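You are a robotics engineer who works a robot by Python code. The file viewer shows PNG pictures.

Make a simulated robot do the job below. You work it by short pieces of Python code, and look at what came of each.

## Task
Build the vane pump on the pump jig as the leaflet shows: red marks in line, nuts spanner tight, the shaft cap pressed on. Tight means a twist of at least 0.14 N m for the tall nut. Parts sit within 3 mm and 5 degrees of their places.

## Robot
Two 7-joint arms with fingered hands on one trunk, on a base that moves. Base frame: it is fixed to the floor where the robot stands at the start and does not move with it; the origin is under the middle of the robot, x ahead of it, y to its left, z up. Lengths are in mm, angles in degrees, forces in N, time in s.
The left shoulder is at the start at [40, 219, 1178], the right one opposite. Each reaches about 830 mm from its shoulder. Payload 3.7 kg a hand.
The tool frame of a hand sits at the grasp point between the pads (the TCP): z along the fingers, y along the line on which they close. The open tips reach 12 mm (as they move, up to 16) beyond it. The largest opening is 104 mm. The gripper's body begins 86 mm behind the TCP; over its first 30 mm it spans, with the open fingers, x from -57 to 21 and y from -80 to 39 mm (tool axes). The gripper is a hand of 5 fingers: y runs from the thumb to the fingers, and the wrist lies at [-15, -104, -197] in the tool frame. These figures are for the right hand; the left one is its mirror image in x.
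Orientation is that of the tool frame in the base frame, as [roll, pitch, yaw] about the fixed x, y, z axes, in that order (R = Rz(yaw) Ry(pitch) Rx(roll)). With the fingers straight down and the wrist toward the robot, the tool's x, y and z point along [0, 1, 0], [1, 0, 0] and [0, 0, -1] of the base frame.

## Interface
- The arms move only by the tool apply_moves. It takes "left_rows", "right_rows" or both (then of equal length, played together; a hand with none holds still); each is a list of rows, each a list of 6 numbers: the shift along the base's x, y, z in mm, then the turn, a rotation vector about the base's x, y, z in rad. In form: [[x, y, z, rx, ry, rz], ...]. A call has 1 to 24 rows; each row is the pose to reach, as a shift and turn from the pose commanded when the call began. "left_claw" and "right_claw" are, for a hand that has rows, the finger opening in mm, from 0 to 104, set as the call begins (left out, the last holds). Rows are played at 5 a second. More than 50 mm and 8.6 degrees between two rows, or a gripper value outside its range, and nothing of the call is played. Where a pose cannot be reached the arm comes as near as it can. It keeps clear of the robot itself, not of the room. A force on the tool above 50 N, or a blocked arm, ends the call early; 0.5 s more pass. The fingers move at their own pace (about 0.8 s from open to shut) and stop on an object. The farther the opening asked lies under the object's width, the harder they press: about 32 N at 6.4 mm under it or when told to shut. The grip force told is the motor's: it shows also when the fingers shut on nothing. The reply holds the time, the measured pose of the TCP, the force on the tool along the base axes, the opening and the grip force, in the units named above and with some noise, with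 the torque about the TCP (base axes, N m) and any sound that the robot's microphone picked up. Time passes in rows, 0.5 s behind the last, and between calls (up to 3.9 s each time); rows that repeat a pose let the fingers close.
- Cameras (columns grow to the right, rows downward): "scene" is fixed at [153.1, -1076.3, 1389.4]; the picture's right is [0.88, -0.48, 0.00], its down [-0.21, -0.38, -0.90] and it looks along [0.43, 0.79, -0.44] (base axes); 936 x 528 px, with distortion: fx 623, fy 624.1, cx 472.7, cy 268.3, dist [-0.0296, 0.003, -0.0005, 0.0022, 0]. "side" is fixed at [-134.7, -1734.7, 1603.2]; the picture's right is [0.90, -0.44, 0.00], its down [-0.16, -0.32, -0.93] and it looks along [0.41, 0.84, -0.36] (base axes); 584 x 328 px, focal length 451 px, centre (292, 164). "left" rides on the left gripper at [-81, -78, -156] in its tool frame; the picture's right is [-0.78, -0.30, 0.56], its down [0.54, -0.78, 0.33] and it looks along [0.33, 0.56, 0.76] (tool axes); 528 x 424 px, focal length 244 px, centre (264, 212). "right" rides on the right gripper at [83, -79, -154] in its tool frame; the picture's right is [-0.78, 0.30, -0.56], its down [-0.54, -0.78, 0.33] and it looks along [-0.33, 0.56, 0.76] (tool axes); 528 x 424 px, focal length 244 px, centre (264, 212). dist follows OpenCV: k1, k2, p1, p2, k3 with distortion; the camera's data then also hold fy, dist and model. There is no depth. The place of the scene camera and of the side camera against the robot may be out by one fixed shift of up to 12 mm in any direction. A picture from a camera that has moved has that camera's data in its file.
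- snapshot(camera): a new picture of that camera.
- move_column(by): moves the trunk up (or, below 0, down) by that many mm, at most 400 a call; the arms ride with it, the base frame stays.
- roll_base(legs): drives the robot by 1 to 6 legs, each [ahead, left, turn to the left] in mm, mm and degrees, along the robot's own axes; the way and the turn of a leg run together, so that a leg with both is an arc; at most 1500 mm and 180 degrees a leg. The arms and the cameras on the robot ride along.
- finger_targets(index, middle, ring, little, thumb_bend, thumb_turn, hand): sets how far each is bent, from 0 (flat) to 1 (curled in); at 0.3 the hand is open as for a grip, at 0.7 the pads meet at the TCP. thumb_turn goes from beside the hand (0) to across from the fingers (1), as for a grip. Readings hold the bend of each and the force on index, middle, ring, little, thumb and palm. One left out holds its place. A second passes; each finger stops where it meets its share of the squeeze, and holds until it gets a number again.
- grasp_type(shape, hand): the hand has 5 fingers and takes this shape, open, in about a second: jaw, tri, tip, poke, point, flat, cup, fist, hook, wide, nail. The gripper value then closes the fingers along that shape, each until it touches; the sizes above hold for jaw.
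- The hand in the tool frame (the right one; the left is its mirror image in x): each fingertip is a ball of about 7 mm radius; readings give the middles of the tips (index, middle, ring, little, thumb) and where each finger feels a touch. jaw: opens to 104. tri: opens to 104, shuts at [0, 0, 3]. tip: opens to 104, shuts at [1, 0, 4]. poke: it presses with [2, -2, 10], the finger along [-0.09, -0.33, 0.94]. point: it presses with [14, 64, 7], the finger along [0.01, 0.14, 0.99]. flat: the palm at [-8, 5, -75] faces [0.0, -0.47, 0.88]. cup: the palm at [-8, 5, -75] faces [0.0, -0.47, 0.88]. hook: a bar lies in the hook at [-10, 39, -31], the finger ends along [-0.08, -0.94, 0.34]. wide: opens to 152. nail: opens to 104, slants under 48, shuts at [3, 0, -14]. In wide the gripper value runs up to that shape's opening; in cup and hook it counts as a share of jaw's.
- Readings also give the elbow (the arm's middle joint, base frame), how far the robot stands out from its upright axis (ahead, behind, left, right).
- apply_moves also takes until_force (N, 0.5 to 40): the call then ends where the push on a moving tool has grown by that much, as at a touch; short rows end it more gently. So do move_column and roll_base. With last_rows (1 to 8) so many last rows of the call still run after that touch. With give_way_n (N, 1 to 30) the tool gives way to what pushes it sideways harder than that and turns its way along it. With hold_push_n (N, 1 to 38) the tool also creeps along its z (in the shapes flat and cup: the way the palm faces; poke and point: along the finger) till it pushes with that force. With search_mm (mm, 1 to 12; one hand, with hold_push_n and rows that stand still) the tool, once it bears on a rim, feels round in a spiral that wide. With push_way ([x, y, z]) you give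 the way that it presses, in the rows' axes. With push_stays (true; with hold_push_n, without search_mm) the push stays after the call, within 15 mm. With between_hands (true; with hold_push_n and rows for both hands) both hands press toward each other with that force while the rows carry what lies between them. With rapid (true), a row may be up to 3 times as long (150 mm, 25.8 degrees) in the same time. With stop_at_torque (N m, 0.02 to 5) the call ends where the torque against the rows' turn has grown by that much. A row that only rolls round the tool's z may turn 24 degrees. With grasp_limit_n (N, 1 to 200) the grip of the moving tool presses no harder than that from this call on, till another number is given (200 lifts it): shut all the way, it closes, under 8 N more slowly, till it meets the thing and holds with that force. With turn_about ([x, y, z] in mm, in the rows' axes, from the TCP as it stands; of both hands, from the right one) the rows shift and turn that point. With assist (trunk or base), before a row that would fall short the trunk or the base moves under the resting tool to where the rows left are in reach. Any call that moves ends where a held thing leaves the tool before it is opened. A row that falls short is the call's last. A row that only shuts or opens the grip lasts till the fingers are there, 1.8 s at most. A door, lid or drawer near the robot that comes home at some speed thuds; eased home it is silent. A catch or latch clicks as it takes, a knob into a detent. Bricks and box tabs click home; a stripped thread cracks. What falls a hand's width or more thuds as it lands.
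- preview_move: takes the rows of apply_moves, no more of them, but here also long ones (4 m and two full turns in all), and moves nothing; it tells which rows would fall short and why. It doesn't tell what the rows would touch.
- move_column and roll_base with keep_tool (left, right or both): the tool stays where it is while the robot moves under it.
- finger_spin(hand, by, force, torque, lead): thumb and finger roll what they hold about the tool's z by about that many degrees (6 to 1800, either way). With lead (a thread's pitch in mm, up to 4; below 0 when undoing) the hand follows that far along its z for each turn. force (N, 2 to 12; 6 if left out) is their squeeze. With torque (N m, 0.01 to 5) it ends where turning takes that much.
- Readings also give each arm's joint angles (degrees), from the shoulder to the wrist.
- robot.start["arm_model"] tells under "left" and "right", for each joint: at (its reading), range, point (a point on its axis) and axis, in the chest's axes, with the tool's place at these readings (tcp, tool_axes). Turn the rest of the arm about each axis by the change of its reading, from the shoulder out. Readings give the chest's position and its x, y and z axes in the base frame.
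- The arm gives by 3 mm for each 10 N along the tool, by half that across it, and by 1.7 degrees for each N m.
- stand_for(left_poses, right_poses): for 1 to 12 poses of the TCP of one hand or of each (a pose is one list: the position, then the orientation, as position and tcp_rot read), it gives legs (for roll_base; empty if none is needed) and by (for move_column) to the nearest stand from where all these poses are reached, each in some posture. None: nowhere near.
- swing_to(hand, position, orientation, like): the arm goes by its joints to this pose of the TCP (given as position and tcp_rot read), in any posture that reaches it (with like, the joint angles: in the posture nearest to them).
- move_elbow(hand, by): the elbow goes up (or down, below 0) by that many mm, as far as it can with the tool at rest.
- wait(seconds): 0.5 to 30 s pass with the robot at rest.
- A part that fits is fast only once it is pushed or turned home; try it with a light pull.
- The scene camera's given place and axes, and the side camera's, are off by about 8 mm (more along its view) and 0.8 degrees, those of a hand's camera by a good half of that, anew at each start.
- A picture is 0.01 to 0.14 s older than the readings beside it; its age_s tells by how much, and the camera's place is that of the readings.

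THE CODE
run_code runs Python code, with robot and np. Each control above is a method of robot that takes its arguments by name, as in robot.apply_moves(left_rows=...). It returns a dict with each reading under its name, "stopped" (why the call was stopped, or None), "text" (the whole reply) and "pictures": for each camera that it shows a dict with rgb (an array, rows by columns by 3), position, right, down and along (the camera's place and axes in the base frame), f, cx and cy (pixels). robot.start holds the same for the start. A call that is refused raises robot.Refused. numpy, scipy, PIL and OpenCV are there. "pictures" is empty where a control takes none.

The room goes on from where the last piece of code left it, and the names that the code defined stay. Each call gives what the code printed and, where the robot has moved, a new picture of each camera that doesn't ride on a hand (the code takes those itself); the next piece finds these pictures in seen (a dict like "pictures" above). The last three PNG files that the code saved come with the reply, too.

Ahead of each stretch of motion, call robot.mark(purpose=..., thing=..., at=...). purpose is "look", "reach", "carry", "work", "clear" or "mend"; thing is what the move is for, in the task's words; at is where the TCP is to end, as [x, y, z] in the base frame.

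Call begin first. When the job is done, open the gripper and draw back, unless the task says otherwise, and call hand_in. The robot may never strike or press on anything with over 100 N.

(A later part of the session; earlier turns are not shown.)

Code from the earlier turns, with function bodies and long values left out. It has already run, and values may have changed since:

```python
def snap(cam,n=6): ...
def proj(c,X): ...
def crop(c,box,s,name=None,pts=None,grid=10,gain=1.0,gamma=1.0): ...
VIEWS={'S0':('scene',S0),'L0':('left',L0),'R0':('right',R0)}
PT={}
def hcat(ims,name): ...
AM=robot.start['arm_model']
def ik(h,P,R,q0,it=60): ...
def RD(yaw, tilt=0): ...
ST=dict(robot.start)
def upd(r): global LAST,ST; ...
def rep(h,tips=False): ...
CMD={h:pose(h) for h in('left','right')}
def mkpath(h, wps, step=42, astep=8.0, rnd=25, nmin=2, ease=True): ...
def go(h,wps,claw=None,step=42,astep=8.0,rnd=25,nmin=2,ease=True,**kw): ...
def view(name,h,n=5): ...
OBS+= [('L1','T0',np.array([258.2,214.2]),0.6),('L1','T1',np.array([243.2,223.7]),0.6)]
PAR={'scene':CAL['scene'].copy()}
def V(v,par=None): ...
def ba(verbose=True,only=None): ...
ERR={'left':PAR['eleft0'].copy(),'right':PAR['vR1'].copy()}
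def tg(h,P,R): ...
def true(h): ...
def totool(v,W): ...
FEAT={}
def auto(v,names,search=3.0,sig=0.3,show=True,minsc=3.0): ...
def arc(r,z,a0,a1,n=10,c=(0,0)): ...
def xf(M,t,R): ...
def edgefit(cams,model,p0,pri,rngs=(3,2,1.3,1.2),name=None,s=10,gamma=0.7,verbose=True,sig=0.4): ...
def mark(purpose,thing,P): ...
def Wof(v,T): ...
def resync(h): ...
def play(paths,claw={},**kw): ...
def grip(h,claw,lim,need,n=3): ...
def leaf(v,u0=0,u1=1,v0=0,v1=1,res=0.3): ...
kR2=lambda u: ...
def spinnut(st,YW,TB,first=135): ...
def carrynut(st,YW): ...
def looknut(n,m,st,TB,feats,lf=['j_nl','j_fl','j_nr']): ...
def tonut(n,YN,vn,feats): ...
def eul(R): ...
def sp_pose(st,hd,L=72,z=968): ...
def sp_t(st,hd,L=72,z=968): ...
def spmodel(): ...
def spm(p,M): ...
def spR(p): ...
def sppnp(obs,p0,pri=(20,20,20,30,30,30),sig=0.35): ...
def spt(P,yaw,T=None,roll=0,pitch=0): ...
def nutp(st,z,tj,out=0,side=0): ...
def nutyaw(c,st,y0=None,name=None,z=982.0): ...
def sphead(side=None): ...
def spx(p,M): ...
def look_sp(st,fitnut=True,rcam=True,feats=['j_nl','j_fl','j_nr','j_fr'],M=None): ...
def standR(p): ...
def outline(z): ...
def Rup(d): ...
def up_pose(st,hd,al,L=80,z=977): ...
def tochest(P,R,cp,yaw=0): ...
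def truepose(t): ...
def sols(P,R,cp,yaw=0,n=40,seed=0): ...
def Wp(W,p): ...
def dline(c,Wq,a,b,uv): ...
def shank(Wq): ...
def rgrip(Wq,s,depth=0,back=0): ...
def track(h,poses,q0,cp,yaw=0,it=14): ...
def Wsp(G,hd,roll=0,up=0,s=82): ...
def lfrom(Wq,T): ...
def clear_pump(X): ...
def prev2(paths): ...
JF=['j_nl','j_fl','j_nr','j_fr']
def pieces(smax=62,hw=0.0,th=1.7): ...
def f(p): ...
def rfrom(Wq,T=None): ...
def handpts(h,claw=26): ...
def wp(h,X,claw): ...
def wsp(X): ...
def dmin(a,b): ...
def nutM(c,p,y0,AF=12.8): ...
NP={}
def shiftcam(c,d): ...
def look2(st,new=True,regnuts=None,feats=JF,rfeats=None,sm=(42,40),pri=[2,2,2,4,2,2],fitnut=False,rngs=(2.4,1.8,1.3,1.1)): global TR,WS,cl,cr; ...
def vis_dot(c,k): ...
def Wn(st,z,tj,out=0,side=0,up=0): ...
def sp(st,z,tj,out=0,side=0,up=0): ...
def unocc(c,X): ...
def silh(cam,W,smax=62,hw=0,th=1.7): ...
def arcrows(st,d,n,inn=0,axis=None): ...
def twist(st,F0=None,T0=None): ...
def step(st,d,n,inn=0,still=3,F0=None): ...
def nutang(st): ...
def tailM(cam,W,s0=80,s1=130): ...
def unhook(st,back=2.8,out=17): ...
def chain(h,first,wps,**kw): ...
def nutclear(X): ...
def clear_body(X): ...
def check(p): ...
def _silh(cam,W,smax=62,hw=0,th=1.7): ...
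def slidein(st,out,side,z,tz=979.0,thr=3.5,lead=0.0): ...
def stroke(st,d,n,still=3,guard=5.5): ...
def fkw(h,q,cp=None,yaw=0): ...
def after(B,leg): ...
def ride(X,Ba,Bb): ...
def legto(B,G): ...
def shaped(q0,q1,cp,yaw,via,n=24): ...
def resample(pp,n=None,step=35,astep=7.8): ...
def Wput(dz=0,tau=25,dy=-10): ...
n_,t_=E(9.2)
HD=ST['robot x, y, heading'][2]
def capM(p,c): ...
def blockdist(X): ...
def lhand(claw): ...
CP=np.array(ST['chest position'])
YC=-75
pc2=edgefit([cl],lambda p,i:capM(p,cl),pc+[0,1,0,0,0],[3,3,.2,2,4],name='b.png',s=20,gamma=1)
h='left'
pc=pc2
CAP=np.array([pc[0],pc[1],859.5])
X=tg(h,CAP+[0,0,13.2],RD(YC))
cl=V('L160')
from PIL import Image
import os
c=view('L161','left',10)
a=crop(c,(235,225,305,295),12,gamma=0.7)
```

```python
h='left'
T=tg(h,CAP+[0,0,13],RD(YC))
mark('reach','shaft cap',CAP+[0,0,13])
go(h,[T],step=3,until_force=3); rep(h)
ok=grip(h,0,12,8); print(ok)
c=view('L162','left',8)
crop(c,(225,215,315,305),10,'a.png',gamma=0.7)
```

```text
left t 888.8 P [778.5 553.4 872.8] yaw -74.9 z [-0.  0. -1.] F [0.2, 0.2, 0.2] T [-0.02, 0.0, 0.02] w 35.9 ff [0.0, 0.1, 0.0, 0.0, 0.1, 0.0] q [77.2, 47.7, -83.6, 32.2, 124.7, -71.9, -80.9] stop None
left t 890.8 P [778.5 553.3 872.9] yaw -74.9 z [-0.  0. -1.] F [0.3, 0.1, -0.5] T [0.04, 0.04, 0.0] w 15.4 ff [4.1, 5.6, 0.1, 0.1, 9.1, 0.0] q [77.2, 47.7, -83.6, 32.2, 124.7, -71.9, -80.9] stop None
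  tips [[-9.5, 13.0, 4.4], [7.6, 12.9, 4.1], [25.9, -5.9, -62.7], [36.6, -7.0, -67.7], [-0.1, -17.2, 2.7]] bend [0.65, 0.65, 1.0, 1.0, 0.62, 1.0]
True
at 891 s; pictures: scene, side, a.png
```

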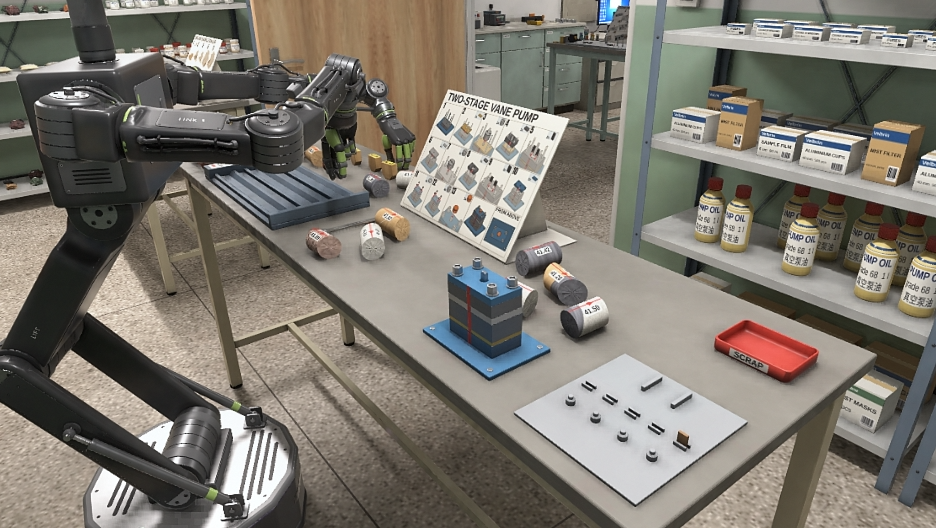

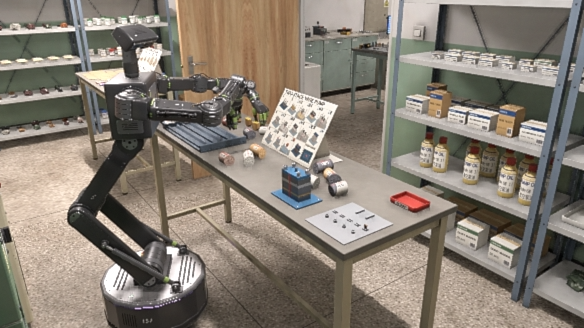

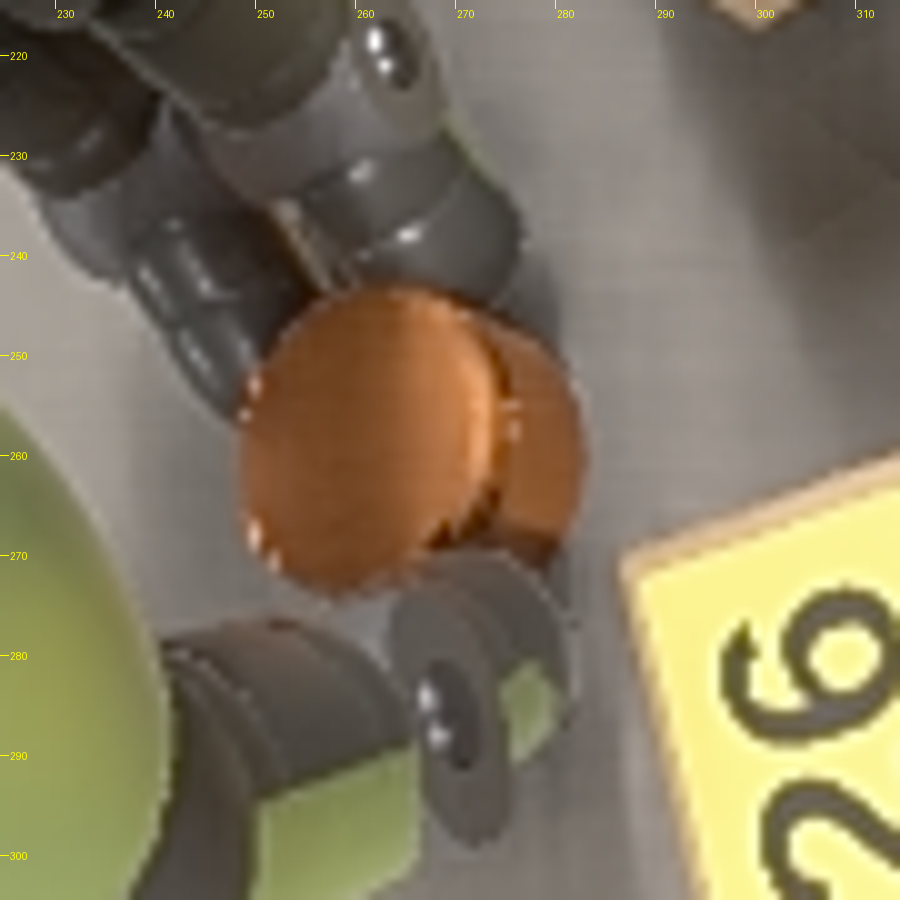

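```python
B0=np.array(ST['robot x, y, heading'],float); print(B0,n_,t_,CP,HD)
for G in [(99,-328,0),(75,-198,0),(169,-328,0),(99,-328,-10)]: print(G,np.array(G[:2])@n_[:2])
print(B0[:2]@n_[:2])
SH=PT['shaft'].copy(); print(SH)
G=np.array([105,-345,0.])
leg=legto(B0,G); print(leg)
for s in np.linspace(0,1,6):
    Bs=after(B0,np.array(leg)*s); print(Bs,Bs[:2]@n_[:2])
# in-hand cap
c=V('L162') if 'vL162' in PAR else None
PAR['vL162']=ERR['left'].copy()
p=edgefit([V('L162')],lambda p,i:capM(p,V('L162')),[779,552.3,859.5,11.9,13],[3,3,0.1,.3,.3],name='a.png')
print(totool('L162',(p[:3],np.eye(3))))
for yl in(-40,-52,-65):
  for z in(1045,985):
    for cz in(1167,1237):
        cp=np.array([G[0]+6,G[1],cz])
        q,e,m=ik('left',*tochest(np.array([SH[0],SH[1],z]),RD(yl),cp,0),[45,20,-60,80,100,-60,-40]); print(yl,z,cz,np.round(q),round(e,1),round(m,1))
for cz in(1167,1237):
    cp=np.array([G[0]+6,G[1],cz])
    q,e,m=ik('right',*tochest(np.array([575,-535,1030.]),RD(100),cp,0),ST['right_joint angles']); print(cz,np.round(q),round(e,1),round(m,1))
print(AM['left']['range'],AM['right']['range'])
```

```text
[ 78.7 320.  -18.5] [0.99 0.16 0.  ] [-0.16  0.99  0.  ] [  83.7  320.1 1167.4] -18.5
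(99, -328, 0) 45.28546067930398
(75, -198, 0) 42.37874471749079
(169, -328, 0) 114.38499923441312
(99, -328, -10) 45.28546067930398
128.84960412263132
[ 554.16 -359.74  982.41]
[133, -655, 18.5]
[ 78.7 320.  -18.5] 128.84960412263132
[ 66.65 186.89 -14.8 ] 95.67556044645762
[ 63.22  53.29 -11.1 ] 70.92550088213106
[ 68.41 -80.26  -7.4 ] 54.70260257348792
[  82.22 -213.2    -3.7 ] 47.07449494614203
[ 104.57 -344.96    0.  ] 48.072977776406
edgefit [778.84 552.29 859.5   11.81  13.08] 
   sd [0.16 0.13 0.1  0.08 0.22] rms px 0.27
(array([-0.14, -0.06, 13.  ]), array([[ 0.97,  0.26,  0.  ],
       [ 0.26, -0.97,  0.  ],
       [ 0.  ,  0.  , -1.  ]]))
-40 1045 1167 [ 92.  27. -78. 111.  70. -75.  46.] 0.0 32.6
-40 1045 1237 [ 80.  27. -78. 113.  59. -74.  46.] 0.0 30.8
-40 985 1167 [ 82.  27. -78. 113.  60. -74.  46.] 0.0 30.8
-40 985 1237 [ 68.  27. -76. 112.  49. -73.  43.] 0.0 31.7
-52 1045 1167 [ 89.  28. -74. 109.  76. -72.  30.] 0.0 35.2
-52 1045 1237 [ 78.  28. -75. 111.  65. -70.  29.] 0.0 33.4
-52 985 1167 [ 79.  28. -75. 111.  67. -70.  29.] 0.0 33.5
-52 985 1237 [ 68.  28. -74. 110.  57. -68.  27.] 0.0 34.4
-65 1045 1167 [ 86.  28. -71. 105.  84. -71.  12.] 0.0 39.3
-65 1045 1237 [ 76.  28. -72. 106.  75. -68.  10.] 0.0 37.6
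-65 985 1167 [ 78.  28. -72. 106.  76. -68.  11.] 0.0 37.6
-65 985 1237 [ 67.  28. -72. 105.  67. -65.   8.] 0.0 38.5
1167 [ 81.  49. -66.  88. 116. -89. -58.] 0.0 26.3
1237 [ 71.  49. -64.  89. 110. -84. -63.] 0.0 31.1
[[-66.0, 170.0], [-23.0, 147.0], [-147.0, 147.0], [2.0, 144.0], [-164.0, 164.0], [-115.0, 115.0], [-172.0, 172.0]] [[-66.0, 170.0], [-23.0, 147.0], [-147.0, 147.0], [2.0, 144.0], [-164.0, 164.0], [-115.0, 115.0], [-172.0, 172.0]]
at 891 s; pictures: a.png
```

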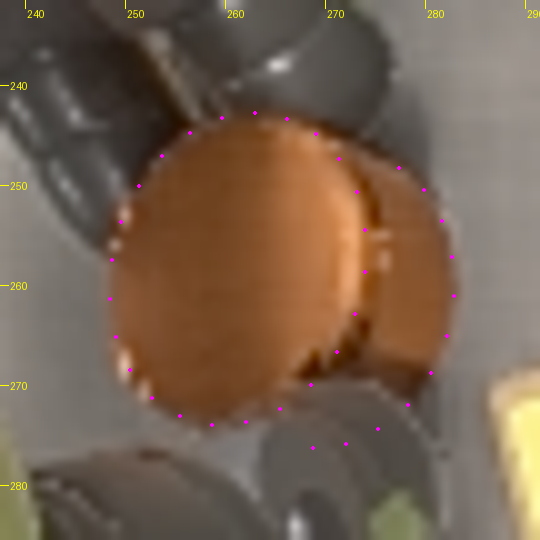

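```python
CAPT=np.array([-0.14,-0.06,13.0])
G=np.array([105,-345,0.])
YL=-56.5
XL=ride((np.array([SH[0]-6,SH[1]+3,1040.]),RD(YL)),G,B0)
XR=ride((np.array([575,-540,1030.]),RD(100)),G,B0)
print(XL[0],XR[0])
P0,R0=true('left')
pl=mkpath('left',[tg('left',P0+[0,0,30],R0)],step=10,ease=False)
pl=chain('left',pl,[tg('left',P0+[-4,0,95],R0),tg('left',P0+[-90,-60,150],R0),tg('left',*XL)],step=38,rnd=30)
pr=mkpath('right',[tg('right',*XR)],step=30)
print(len(pl),len(pr))
pr2=resample('right',pr,len(pl)) if False else None
for P,R in pl: print(np.round(P))
```

```text
[ 495.23  168.25 1040.  ] [ 462.54  -14.06 1030.  ]
19 10
[781. 553. 880.]
[781. 553. 890.]
[781. 553. 900.]
[780. 553. 921.]
[774. 551. 956.]
[754. 537. 980.]
[726. 518. 997.]
[ 699.  497. 1014.]
[ 677.  469. 1021.]
[ 657.  437. 1023.]
[ 637.  404. 1025.]
[ 618.  371. 1026.]
[ 598.  338. 1028.]
[ 579.  306. 1030.]
[ 559.  273. 1032.]
[ 539.  240. 1033.]
[ 520.  207. 1035.]
[ 504.  181. 1037.]
[ 497.  169. 1037.]
at 891 s; pictures: none, as the robot has not moved
```

```python
pr2=[CMD['right']]*3+pr; pr2=pr2+[pr[-1]]*(len(pl)-len(pr2))
prev2({'left':pl,'right':pr2})
mark('carry','shaft cap',XL[0])
play({'left':pl,'right':pr2}); rep('left',True); rep('right')
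c=view('L163','left',6); crop(c,(225,215,315,305),10,'a.png',gamma=0.7)
c=view('R163','right',3); crop(c,(0,0,528,424),2,'r.png',grid=0)
```

```text
every row is in reach
left fingertips at the last pose, as now bent (base frame): [[489.0, 153.0, 1036.0], [505.0, 157.0, 1036.0], [517.0, 180.0, 1103.0], [527.0, 184.0, 1108.0], [490.0, 184.0, 1037.0]]
right fingertips at the last pose, as now bent (base frame): [[457.0, 11.0, 1026.0], [475.0, 8.0, 1026.0], [486.0, -25.0, 1086.0], [498.0, -28.0, 1092.0], [459.0, -39.0, 1028.0]]
left t 895.8 P [ 494.5  167.7 1040.1] yaw -74.9 z [-0.    0.01 -1.  ] F [0.4, -0.4, 0.3] T [0.01, 0.02, 0.01] w 15.4 ff [5.2, 6.0, 0.0, 0.0, 10.8, 0.1] q [104.2, 31.6, -93.1, 110.2, 86.9, -56.3, 27.0] stop None
  tips [[-9.5, 13.0, 4.4], [8.7, 12.7, 3.3], [25.2, -3.6, -66.5], [36.9, -6.7, -70.2], [-0.1, -17.2, 2.7]] bend [0.65, 0.65, 1.0, 1.0, 0.63, 1.0]
right t 895.8 P [ 462.2  -13.7 1030.1] yaw 81.0 z [-0. -0. -1.] F [0.0, -0.4, -0.1] T [-0.02, -0.01, 0.02] w 35.0 ff [0.1, 0.0, 0.0, 0.0, 0.0, 0.0] q [75.3, 45.6, -55.5, 87.2, 110.4, -94.1, -55.9] stop None
at 896 s; pictures: scene, side, a.png, r.png
```

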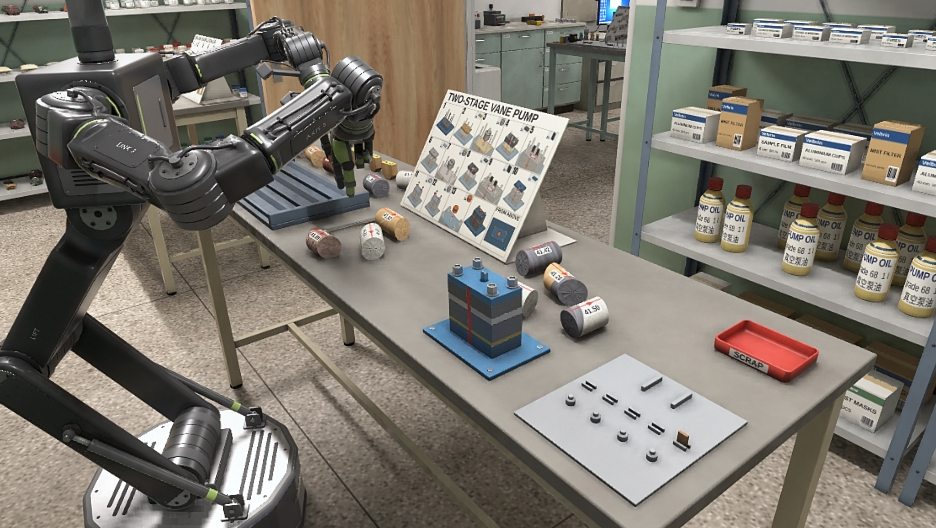

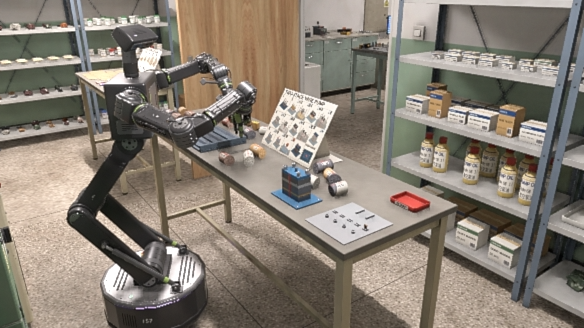

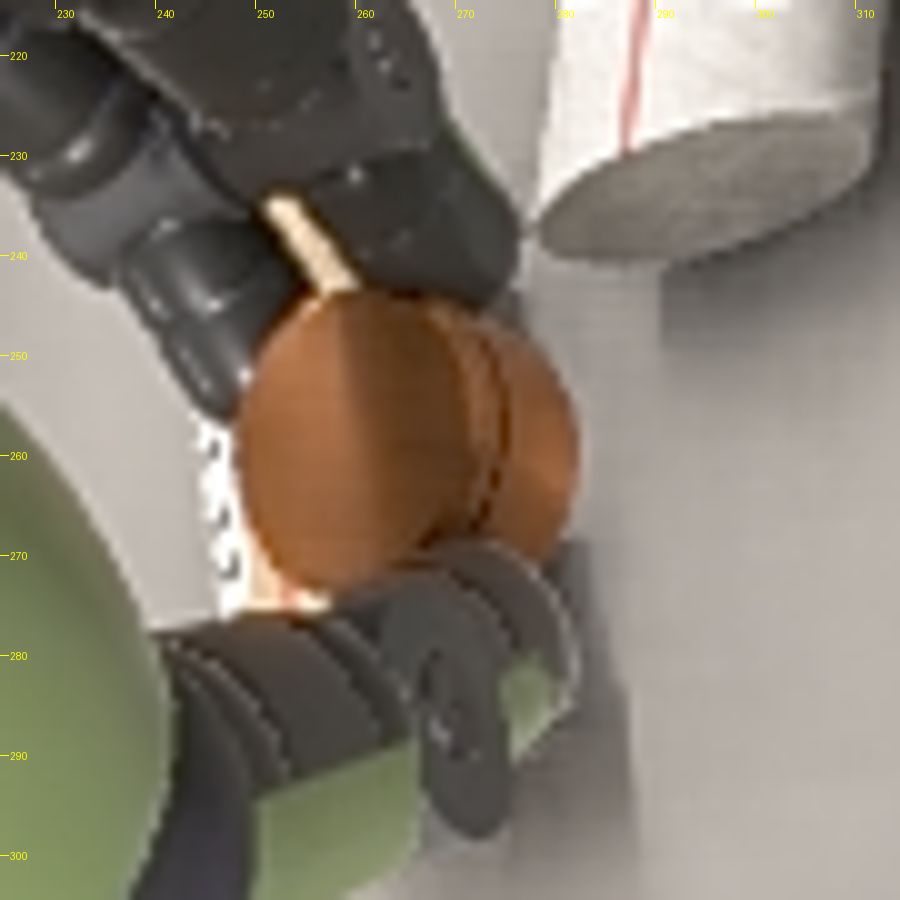

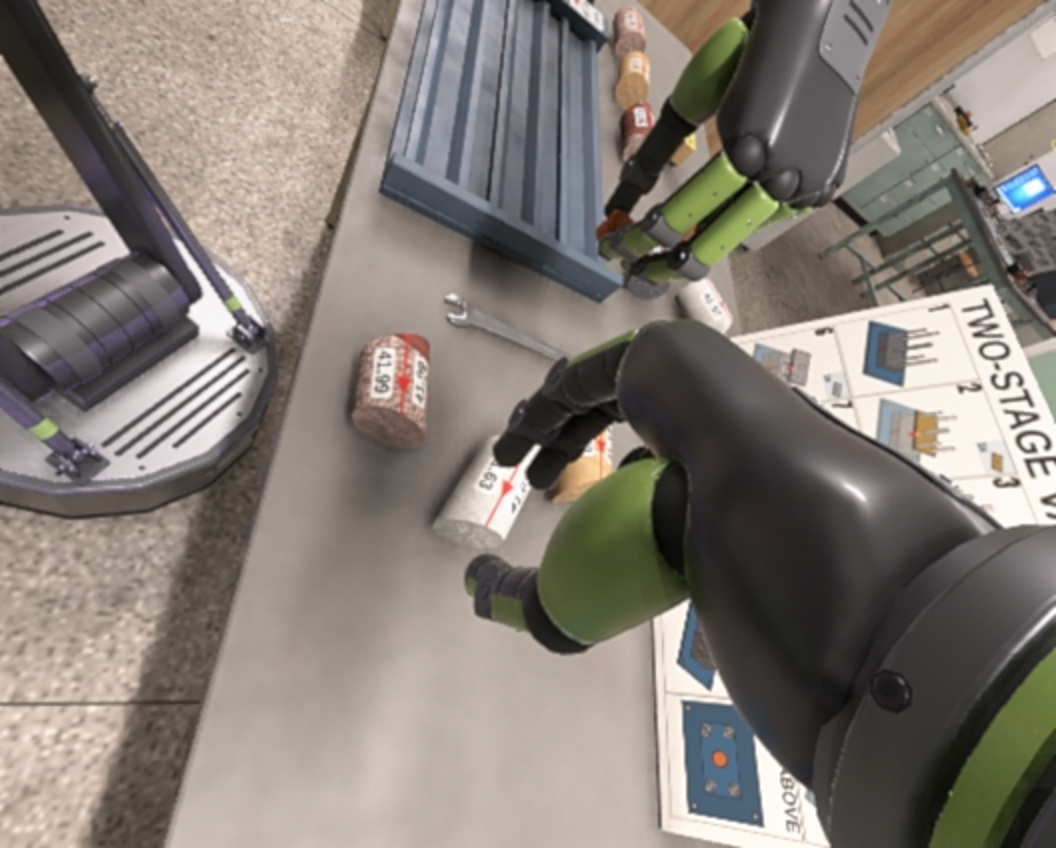

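```python
print(ST['left_elbow'],ST['right_elbow'])
B0=np.array(ST['robot x, y, heading'],float); leg=legto(B0,G); print(leg)
mark('carry','shaft cap',[SH[0]-6,SH[1]+3,1040.])
upd(robot.roll_base(legs=[leg]))
print(ST['robot x, y, heading'],ST['chest position'],LAST['stopped'])
CP=np.array(ST['chest position'],float); HD=ST['robot x, y, heading'][2]
resync('left'); resync('right'); rep('left',True); rep('right')
c=view('L164','left',8); crop(c,(0,0,528,424),2,'l.png',grid=0)
auto('L164',JF,5)
c=view('R164','right',8); crop(c,(0,0,528,424),2,'r.png',grid=0)
```

```text
[495.8, 565.5, 1235.4] [197.2, -177.7, 1118.7]
[133, -655, 18.5]
[101.5, -348.3, -0.2] [105.1, -348.7, 1166.4] None
left t 900.2 P [ 541.9 -359.  1038.5] yaw -56.3 z [-0.    0.01 -1.  ] F [-0.1, -0.5, 0.1] T [0.03, -0.04, 0.0] w 14.9 ff [5.2, 7.3, 0.0, 0.0, 11.1, 0.0] q [104.2, 31.6, -93.2, 110.2, 86.8, -56.3, 27.0] stop None
  tips [[-8.5, 13.7, 4.2], [8.7, 12.7, 3.3], [25.2, -3.6, -66.5], [36.9, -6.7, -70.2], [-1.2, -16.8, 3.3]] bend [0.65, 0.65, 1.0, 1.0, 0.63, 1.0]
right t 900.2 P [ 570.3 -540.7 1029.9] yaw 99.7 z [-0.01 -0.   -1.  ] F [-1.1, 0.0, 0.5] T [0.02, -0.02, -0.01] w 35.0 ff [0.0, 0.0, 0.0, 0.1, 0.1, 0.1] q [75.3, 45.6, -55.4, 87.3, 110.5, -94.1, -55.9] stop None
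at 900 s; pictures: scene, side, l.png, f.png, r.png
```

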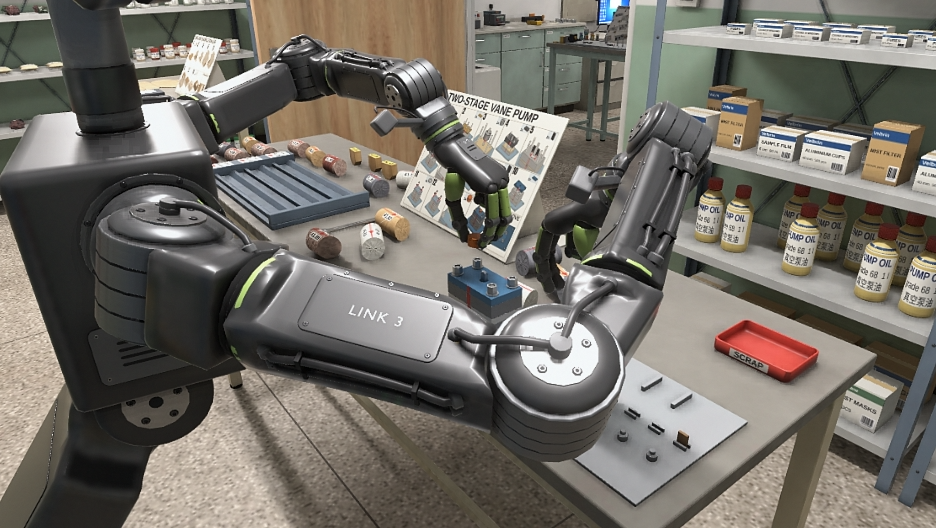

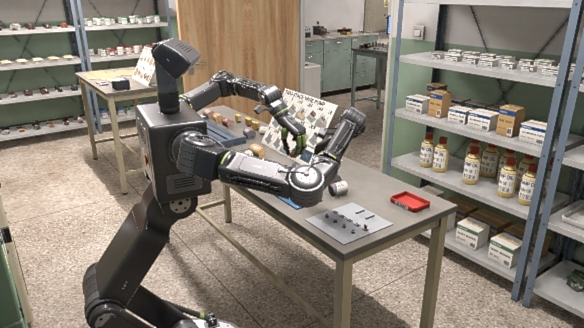

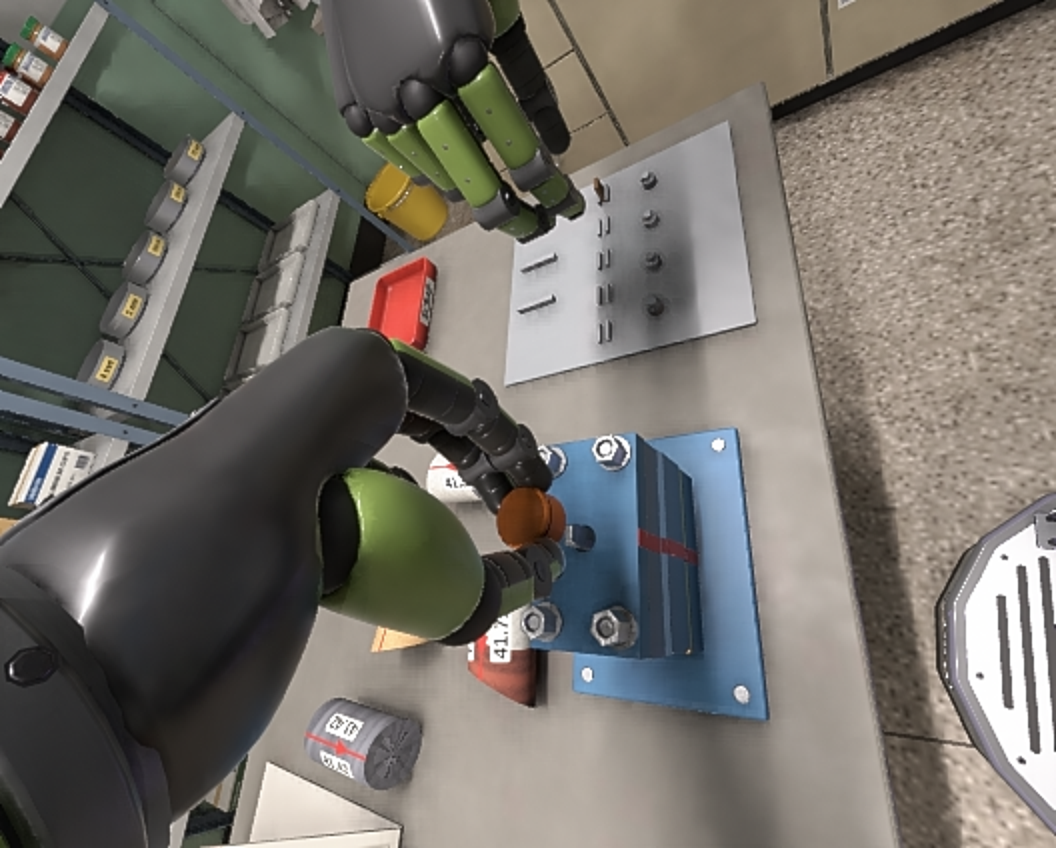

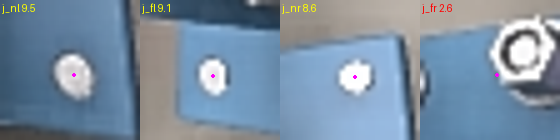

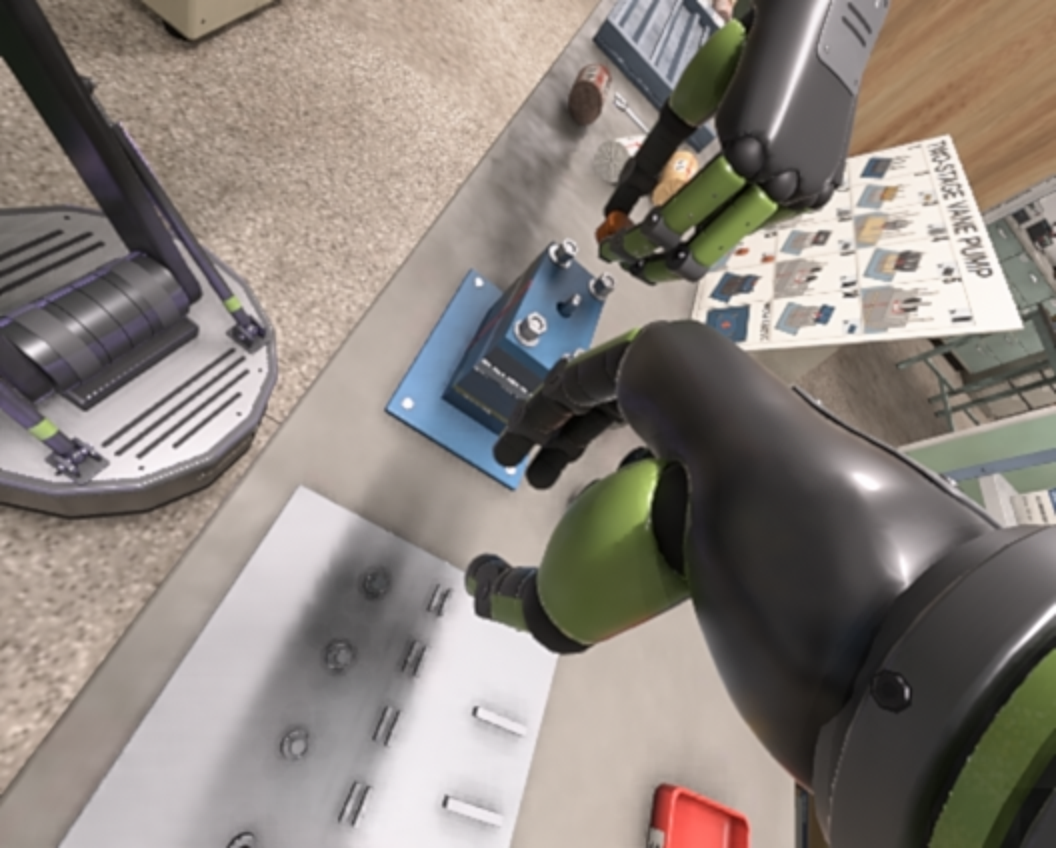

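```python
auto('R164',JF[:1]+JF[2:3] if False else JF,5)
print(JF,{k:np.round(PT[k],1) for k in JF},NP)
print([k for k in PT]); print(FEAT)
OBS[:]=[o for o in OBS if not(o[0]=='R164' and o[1] in('j_fl','j_fr'))]
ba(False)
print(PAR['vL164'],PAR['vR164'],PT['shaft'])
c=V('L164'); pts=np.array([SH]+[np.array([*np.array(NP[k])[:2],982]) for k in NP])
a=crop(c,(240,205,330,330),8,pts=proj(c,pts),gamma=.7)
c=V('R164'); b=crop(c,(250,95,330,180),10,pts=proj(c,pts),gamma=.7)
hcat([a,b],'a.png')
```

```text
['j_nl', 'j_fl', 'j_nr', 'j_fr'] {'j_nl': array([ 495.2, -295.3,  869.7]), 'j_fl': array([ 589.9, -280. ,  869.5]), 'j_nr': array([ 518.6, -439.4,  869.6]), 'j_fr': array([ 613.2, -424.1,  869.6])} {'st_nl': array([ 528.69, -322.54,  982.  ,   59.2 ]), 'st_fl': array([ 566.3 , -316.37,  982.  ,    4.8 ]), 'st_nr': array([ 541.78, -403.55,  982.  ,   38.5 ]), 'st_fr': array([ 579.38, -397.47,  982.  ,   54.7 ])}
['cov_c', 'cov_fl', 'cov_fr', 'cov_nl', 'cov_nr', 'j_fl', 'j_fr', 'j_nl', 'j_nr', 'lf_tl', 'lf_tr', 'mat_fl', 'mat_nl', 'mid_c', 'mid_fl', 'mid_nl', 'nut1', 'nut2', 'nut3', 'r1', 'r2', 's1_a', 's1_b', 's1_d', 's1_e', 's2_fl', 's2_fr', 's2_nl', 's2_nr', 'shaft', 'st_fl', 'st_fr', 'st_nl', 'st_nr', 'br_c', 'br_fl', 'br_fr', 'br_nl', 'mid_fr', 'mid_nr', 'p1', 'p2', 'p4', 'v1', 'v2', 'v3', 'v5', 'w1', 'w2', 'w3', 'w4', 'mat_nr', 'nut4', 'sp_a', 'sp_b', 'sp_c']
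{'j_nl': (4.1, 1), 'j_fl': (4.1, 1), 'j_nr': (4.1, 1), 'j_fr': (4.1, 1), 'st_nl': (3.2, 1), 'st_fl': (3.2, 1), 'st_nr': (3.2, 1), 'st_fr': (3.2, 1), 'cov_nl': (4.5, -1), 'cov_fl': (4.5, -1), 'cov_nr': (4.5, -1), 'cov_fr': (4.5, -1), 's2_nl': (4.5, -1), 's2_fl': (4.5, -1), 's2_nr': (4.5, -1), 's2_fr': (4.5, -1), 'mid_nl': (4.6, 0), 'mid_fl': (4.6, 0), 'mid_nr': (4.6, 0), 'mid_fr': (4.6, 0), 's1_a': (4.5, -1), 's1_b': (4.5, -1), 's1_d': (4.5, -1), 's1_e': (4.5, -1), 'cov_c': (6.4, -1), 'mid_c': (6.4, 0), 'w1': (9.0, 0), 'w2': (9.0, 0), 'w3': (9.0, 0), 'w4': (9.0, 0), 'nut1': (3.6, -1), 'nut2': (3.6, -1), 'nut3': (3.6, -1), 'nut4': (3.6, -1)}
[-1.48 -0.73  3.13 -0.24  0.2   0.01] [-1.31 -1.27 -2.1   0.34 -0.54  0.04] [ 554.15 -359.74  982.42]
at 900 s; pictures: f.png, a.png
```

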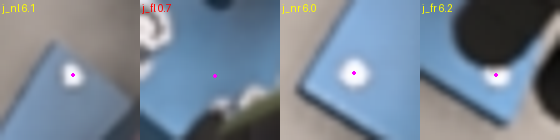

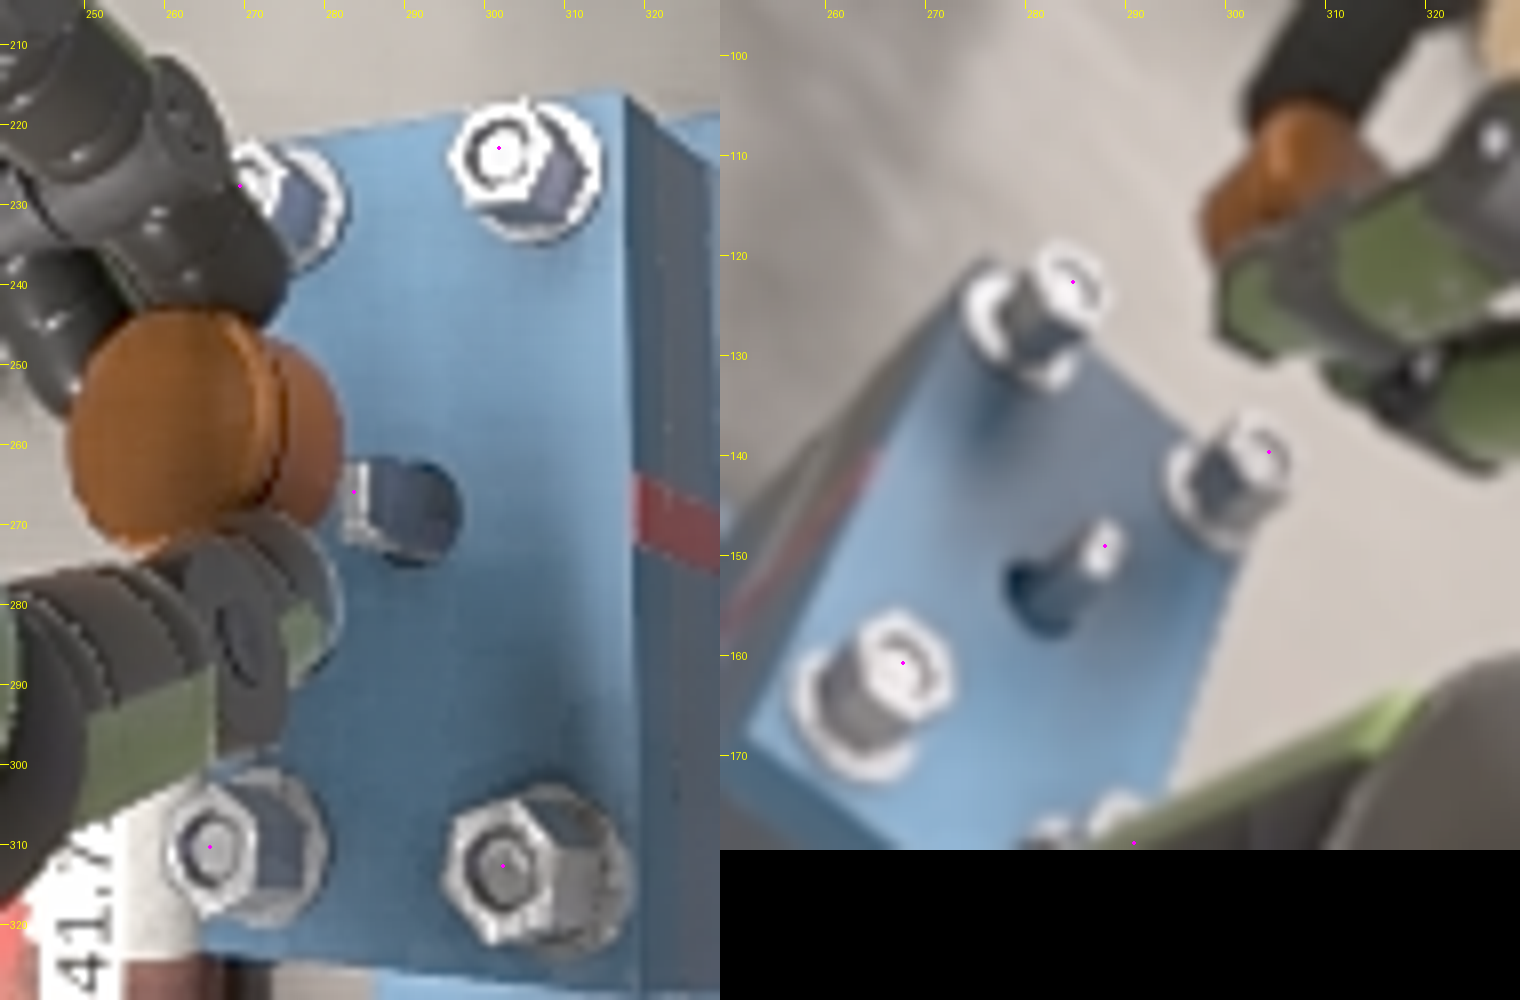

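```python
ERR['left']=PAR['vL164'].copy(); ERR['right']=PAR['vR164'].copy()
ims=[]
for v in ['L157','L158','L159','L160','L161','R158','R159']:
    if v in VIEWS:
        if 'v'+v not in PAR: PAR['v'+v]=PAR['vL162'].copy()
        c=V(v); u=proj(c,CAP+[0,0,7])[0]; d=np.linalg.norm(CAP-c['position']); print(v,u,d,np.round(c['position']))
        if 20<u[0]<508 and 20<u[1]<404:
            r=int(244*20/d)+2; ims.append(crop(c,(int(u[0])-r,int(u[1])-r,int(u[0])+r,int(u[1])+r),200/r,gamma=.7,grid=0))
hcat(ims,'a.png')
print([k for k in VIEWS][-12:])
```

```text
L157 [221.66 261.13] 411.96432491869274 [ 497.  501. 1156.]
L158 [297.83 271.33] 249.01872297728082 [ 679.  603. 1082.]
L159 [297.83 271.33] 249.01872297728082 [ 679.  603. 1082.]
L160 [268.59 260.69] 204.03166896244358 [ 679.  604. 1030.]
L161 [268.59 260.69] 204.03166896244358 [ 679.  604. 1030.]
R158 [489.26 142.59] 532.9033263730128 [ 446.  182. 1050.]
R159 [417.28 171.97] 560.0273874643904 [ 447.  211. 1154.]
['L157', 'R158', 'L158', 'R159', 'L159', 'L160', 'L161', 'L162', 'L163', 'R163', 'L164', 'R164']
at 900 s; pictures: none, as the robot has not moved
```

```python
def capF(p,c,R=np.eye(3)):
    # p: x,y,zbottom,R1,H,R2,t
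    d=R.T@(np.array(c['position'])-p[:3]); a=np.degrees(np.arctan2(d[1],d[0]))
    M=np.vstack([arc(p[3],p[4],a+80,a+280,18),arc(p[3],p[4]-p[6],a-60,a+60,9),arc(p[5],0,a-65,a+65,11)])
    return xf(M,np.array(p[:3]),R)
cs=[V(v) for v in['L159','L161']]
pf=edgefit(cs,lambda p,i:capF(p,cs[i]),[779,552.4,859.5,11.8,13.5,11,2],[2,2,.05,1,2,1.5,1],name='a.png',rngs=(2,1.5,1.2,1.2))
c=V('L162')
pf2=edgefit([c],lambda p,i:capF(p,c),pf,[2,2,.05,.3,.3,.3,.3],name='b.png',rngs=(2,1.5,1.2,1.2))
print(totool('L162',(pf2[:3],np.eye(3)))[0])
crop(V('R164'),(290,95,330,135),20,'c.png',gamma=.6)
```

```text
edgefit [779.27 552.28 859.49  11.73  12.68  12.17   0.72] 
   sd [0.3  0.16 0.05 0.1  0.57 0.28 0.44] rms px 0.24
edgefit [779.24 552.22 859.49  11.68  12.77  12.27   0.47] 
   sd [0.2  0.13 0.05 0.09 0.26 0.19 0.26] rms px 0.28
[ 0.23  0.11 13.01]
at 900 s; pictures: a.png, b.png, c.png
```

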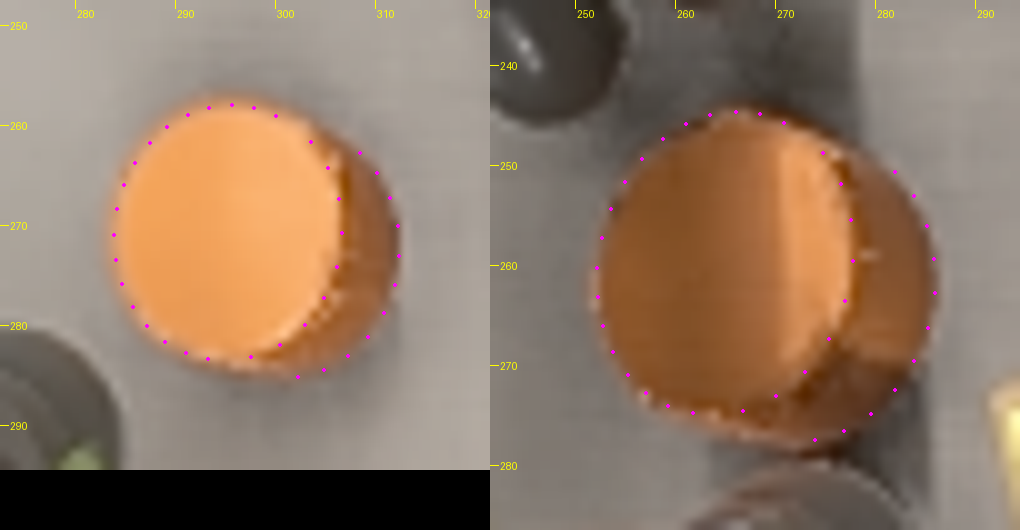

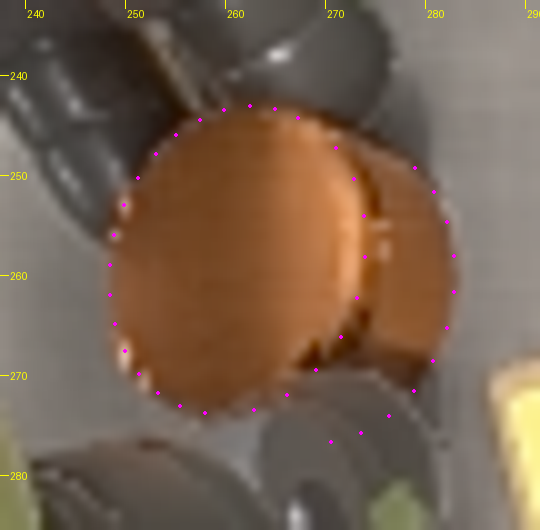

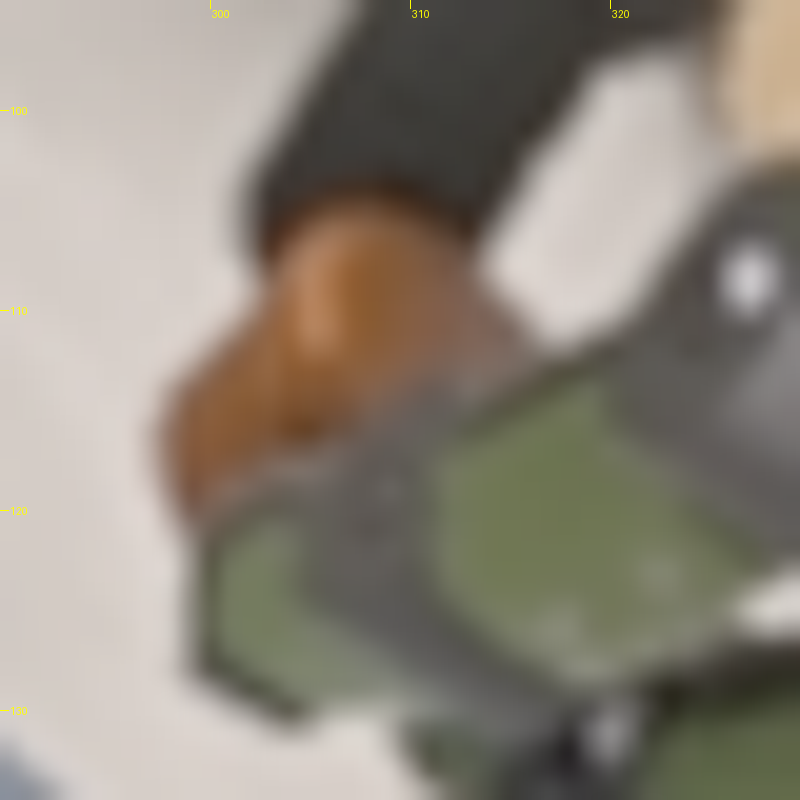

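```python
c=V('L164'); W=Wof('L164',(np.array([0.1,0.05,12.8]),np.eye(3)))[0]
p=edgefit([c],lambda p,i:capM(p,c),[*W,11.8,13.05],[2,2,.3,.1,.1],name='a.png',rngs=(2,1.5,1.2,1.2))
CAPT=totool('L164',(p[:3],np.eye(3)))[0]; print(CAPT)
CAPT[:2]=0.6*CAPT[:2]+0.4*np.array([-0.3,-0.2])
SH=np.array([554.1,-359.85,982.2])
def capgoal(z,d=(0,0)):
    R=RD(YL); return np.array([SH[0]+d[0],SH[1]+d[1],z])-R@CAPT,R
Pg,Rg=capgoal(987.5); print(Pg)
mark('carry','shaft cap',capgoal(978)[0])
go('left',[tg('left',Pg+[0,0,14],Rg),tg('left',Pg,Rg)],step=12,rnd=8); rep('left',True)
c=view('L165','left',8); auto('L165',['j_nl','j_fl','j_nr'],4,show=False)
view('R165','right',8); auto('R165',['j_nl','j_nr'],4,show=False)
ba(False); print(PAR['vL165'],PAR['vR165'])
c=V('L165'); pts=np.array([SH]+[np.array([*np.array(NP[k])[:2],982]) for k in NP])
W=Wof('L165',(CAPT,np.eye(3)))[0]; print('cap bottom',W)
a=crop(c,(215,190,325,330),7,pts=proj(c,pts),gamma=.7)
c=V('R165'); b=crop(c,(260,110,325,180),13,pts=proj(c,np.vstack([pts,capM([*W,11.8,13],c)[:,:3]])),gamma=.7)
hcat([a,b],'b.png')
```

```text
edgefit [ 541.94 -358.42 1026.21   11.84   13.02] 
   sd [0.23 0.11 0.29 0.06 0.1 ] rms px 0.30
[ 0.11  0.07 12.8 ]
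[ 554.17 -359.85 1000.3 ]
left t 901.5 P [ 553.5 -359.5 1001. ] yaw -56.5 z [-0.   -0.01 -1.  ] F [-0.1, -0.1, 0.0] T [-0.02, 0.02, 0.04] w 15.0 ff [5.2, 7.4, 0.0, 0.0, 10.9, 0.0] q [99.5, 31.4, -95.2, 108.9, 81.8, -52.7, 26.6] stop None
  tips [[-8.5, 13.7, 4.2], [8.7, 12.7, 3.3], [25.2, -3.6, -66.5], [36.9, -6.7, -70.2], [0.8, -16.8, 2.7]] bend [0.65, 0.65, 1.0, 1.0, 0.63, 1.0]
[-1.74 -0.47  3.81 -0.47  0.25  0.07] [-1.7  -0.53 -1.71  0.32 -0.6   0.05]
cap bottom [ 553.84 -359.64  988.17]
at 902 s; pictures: scene, side, a.png, b.png
```

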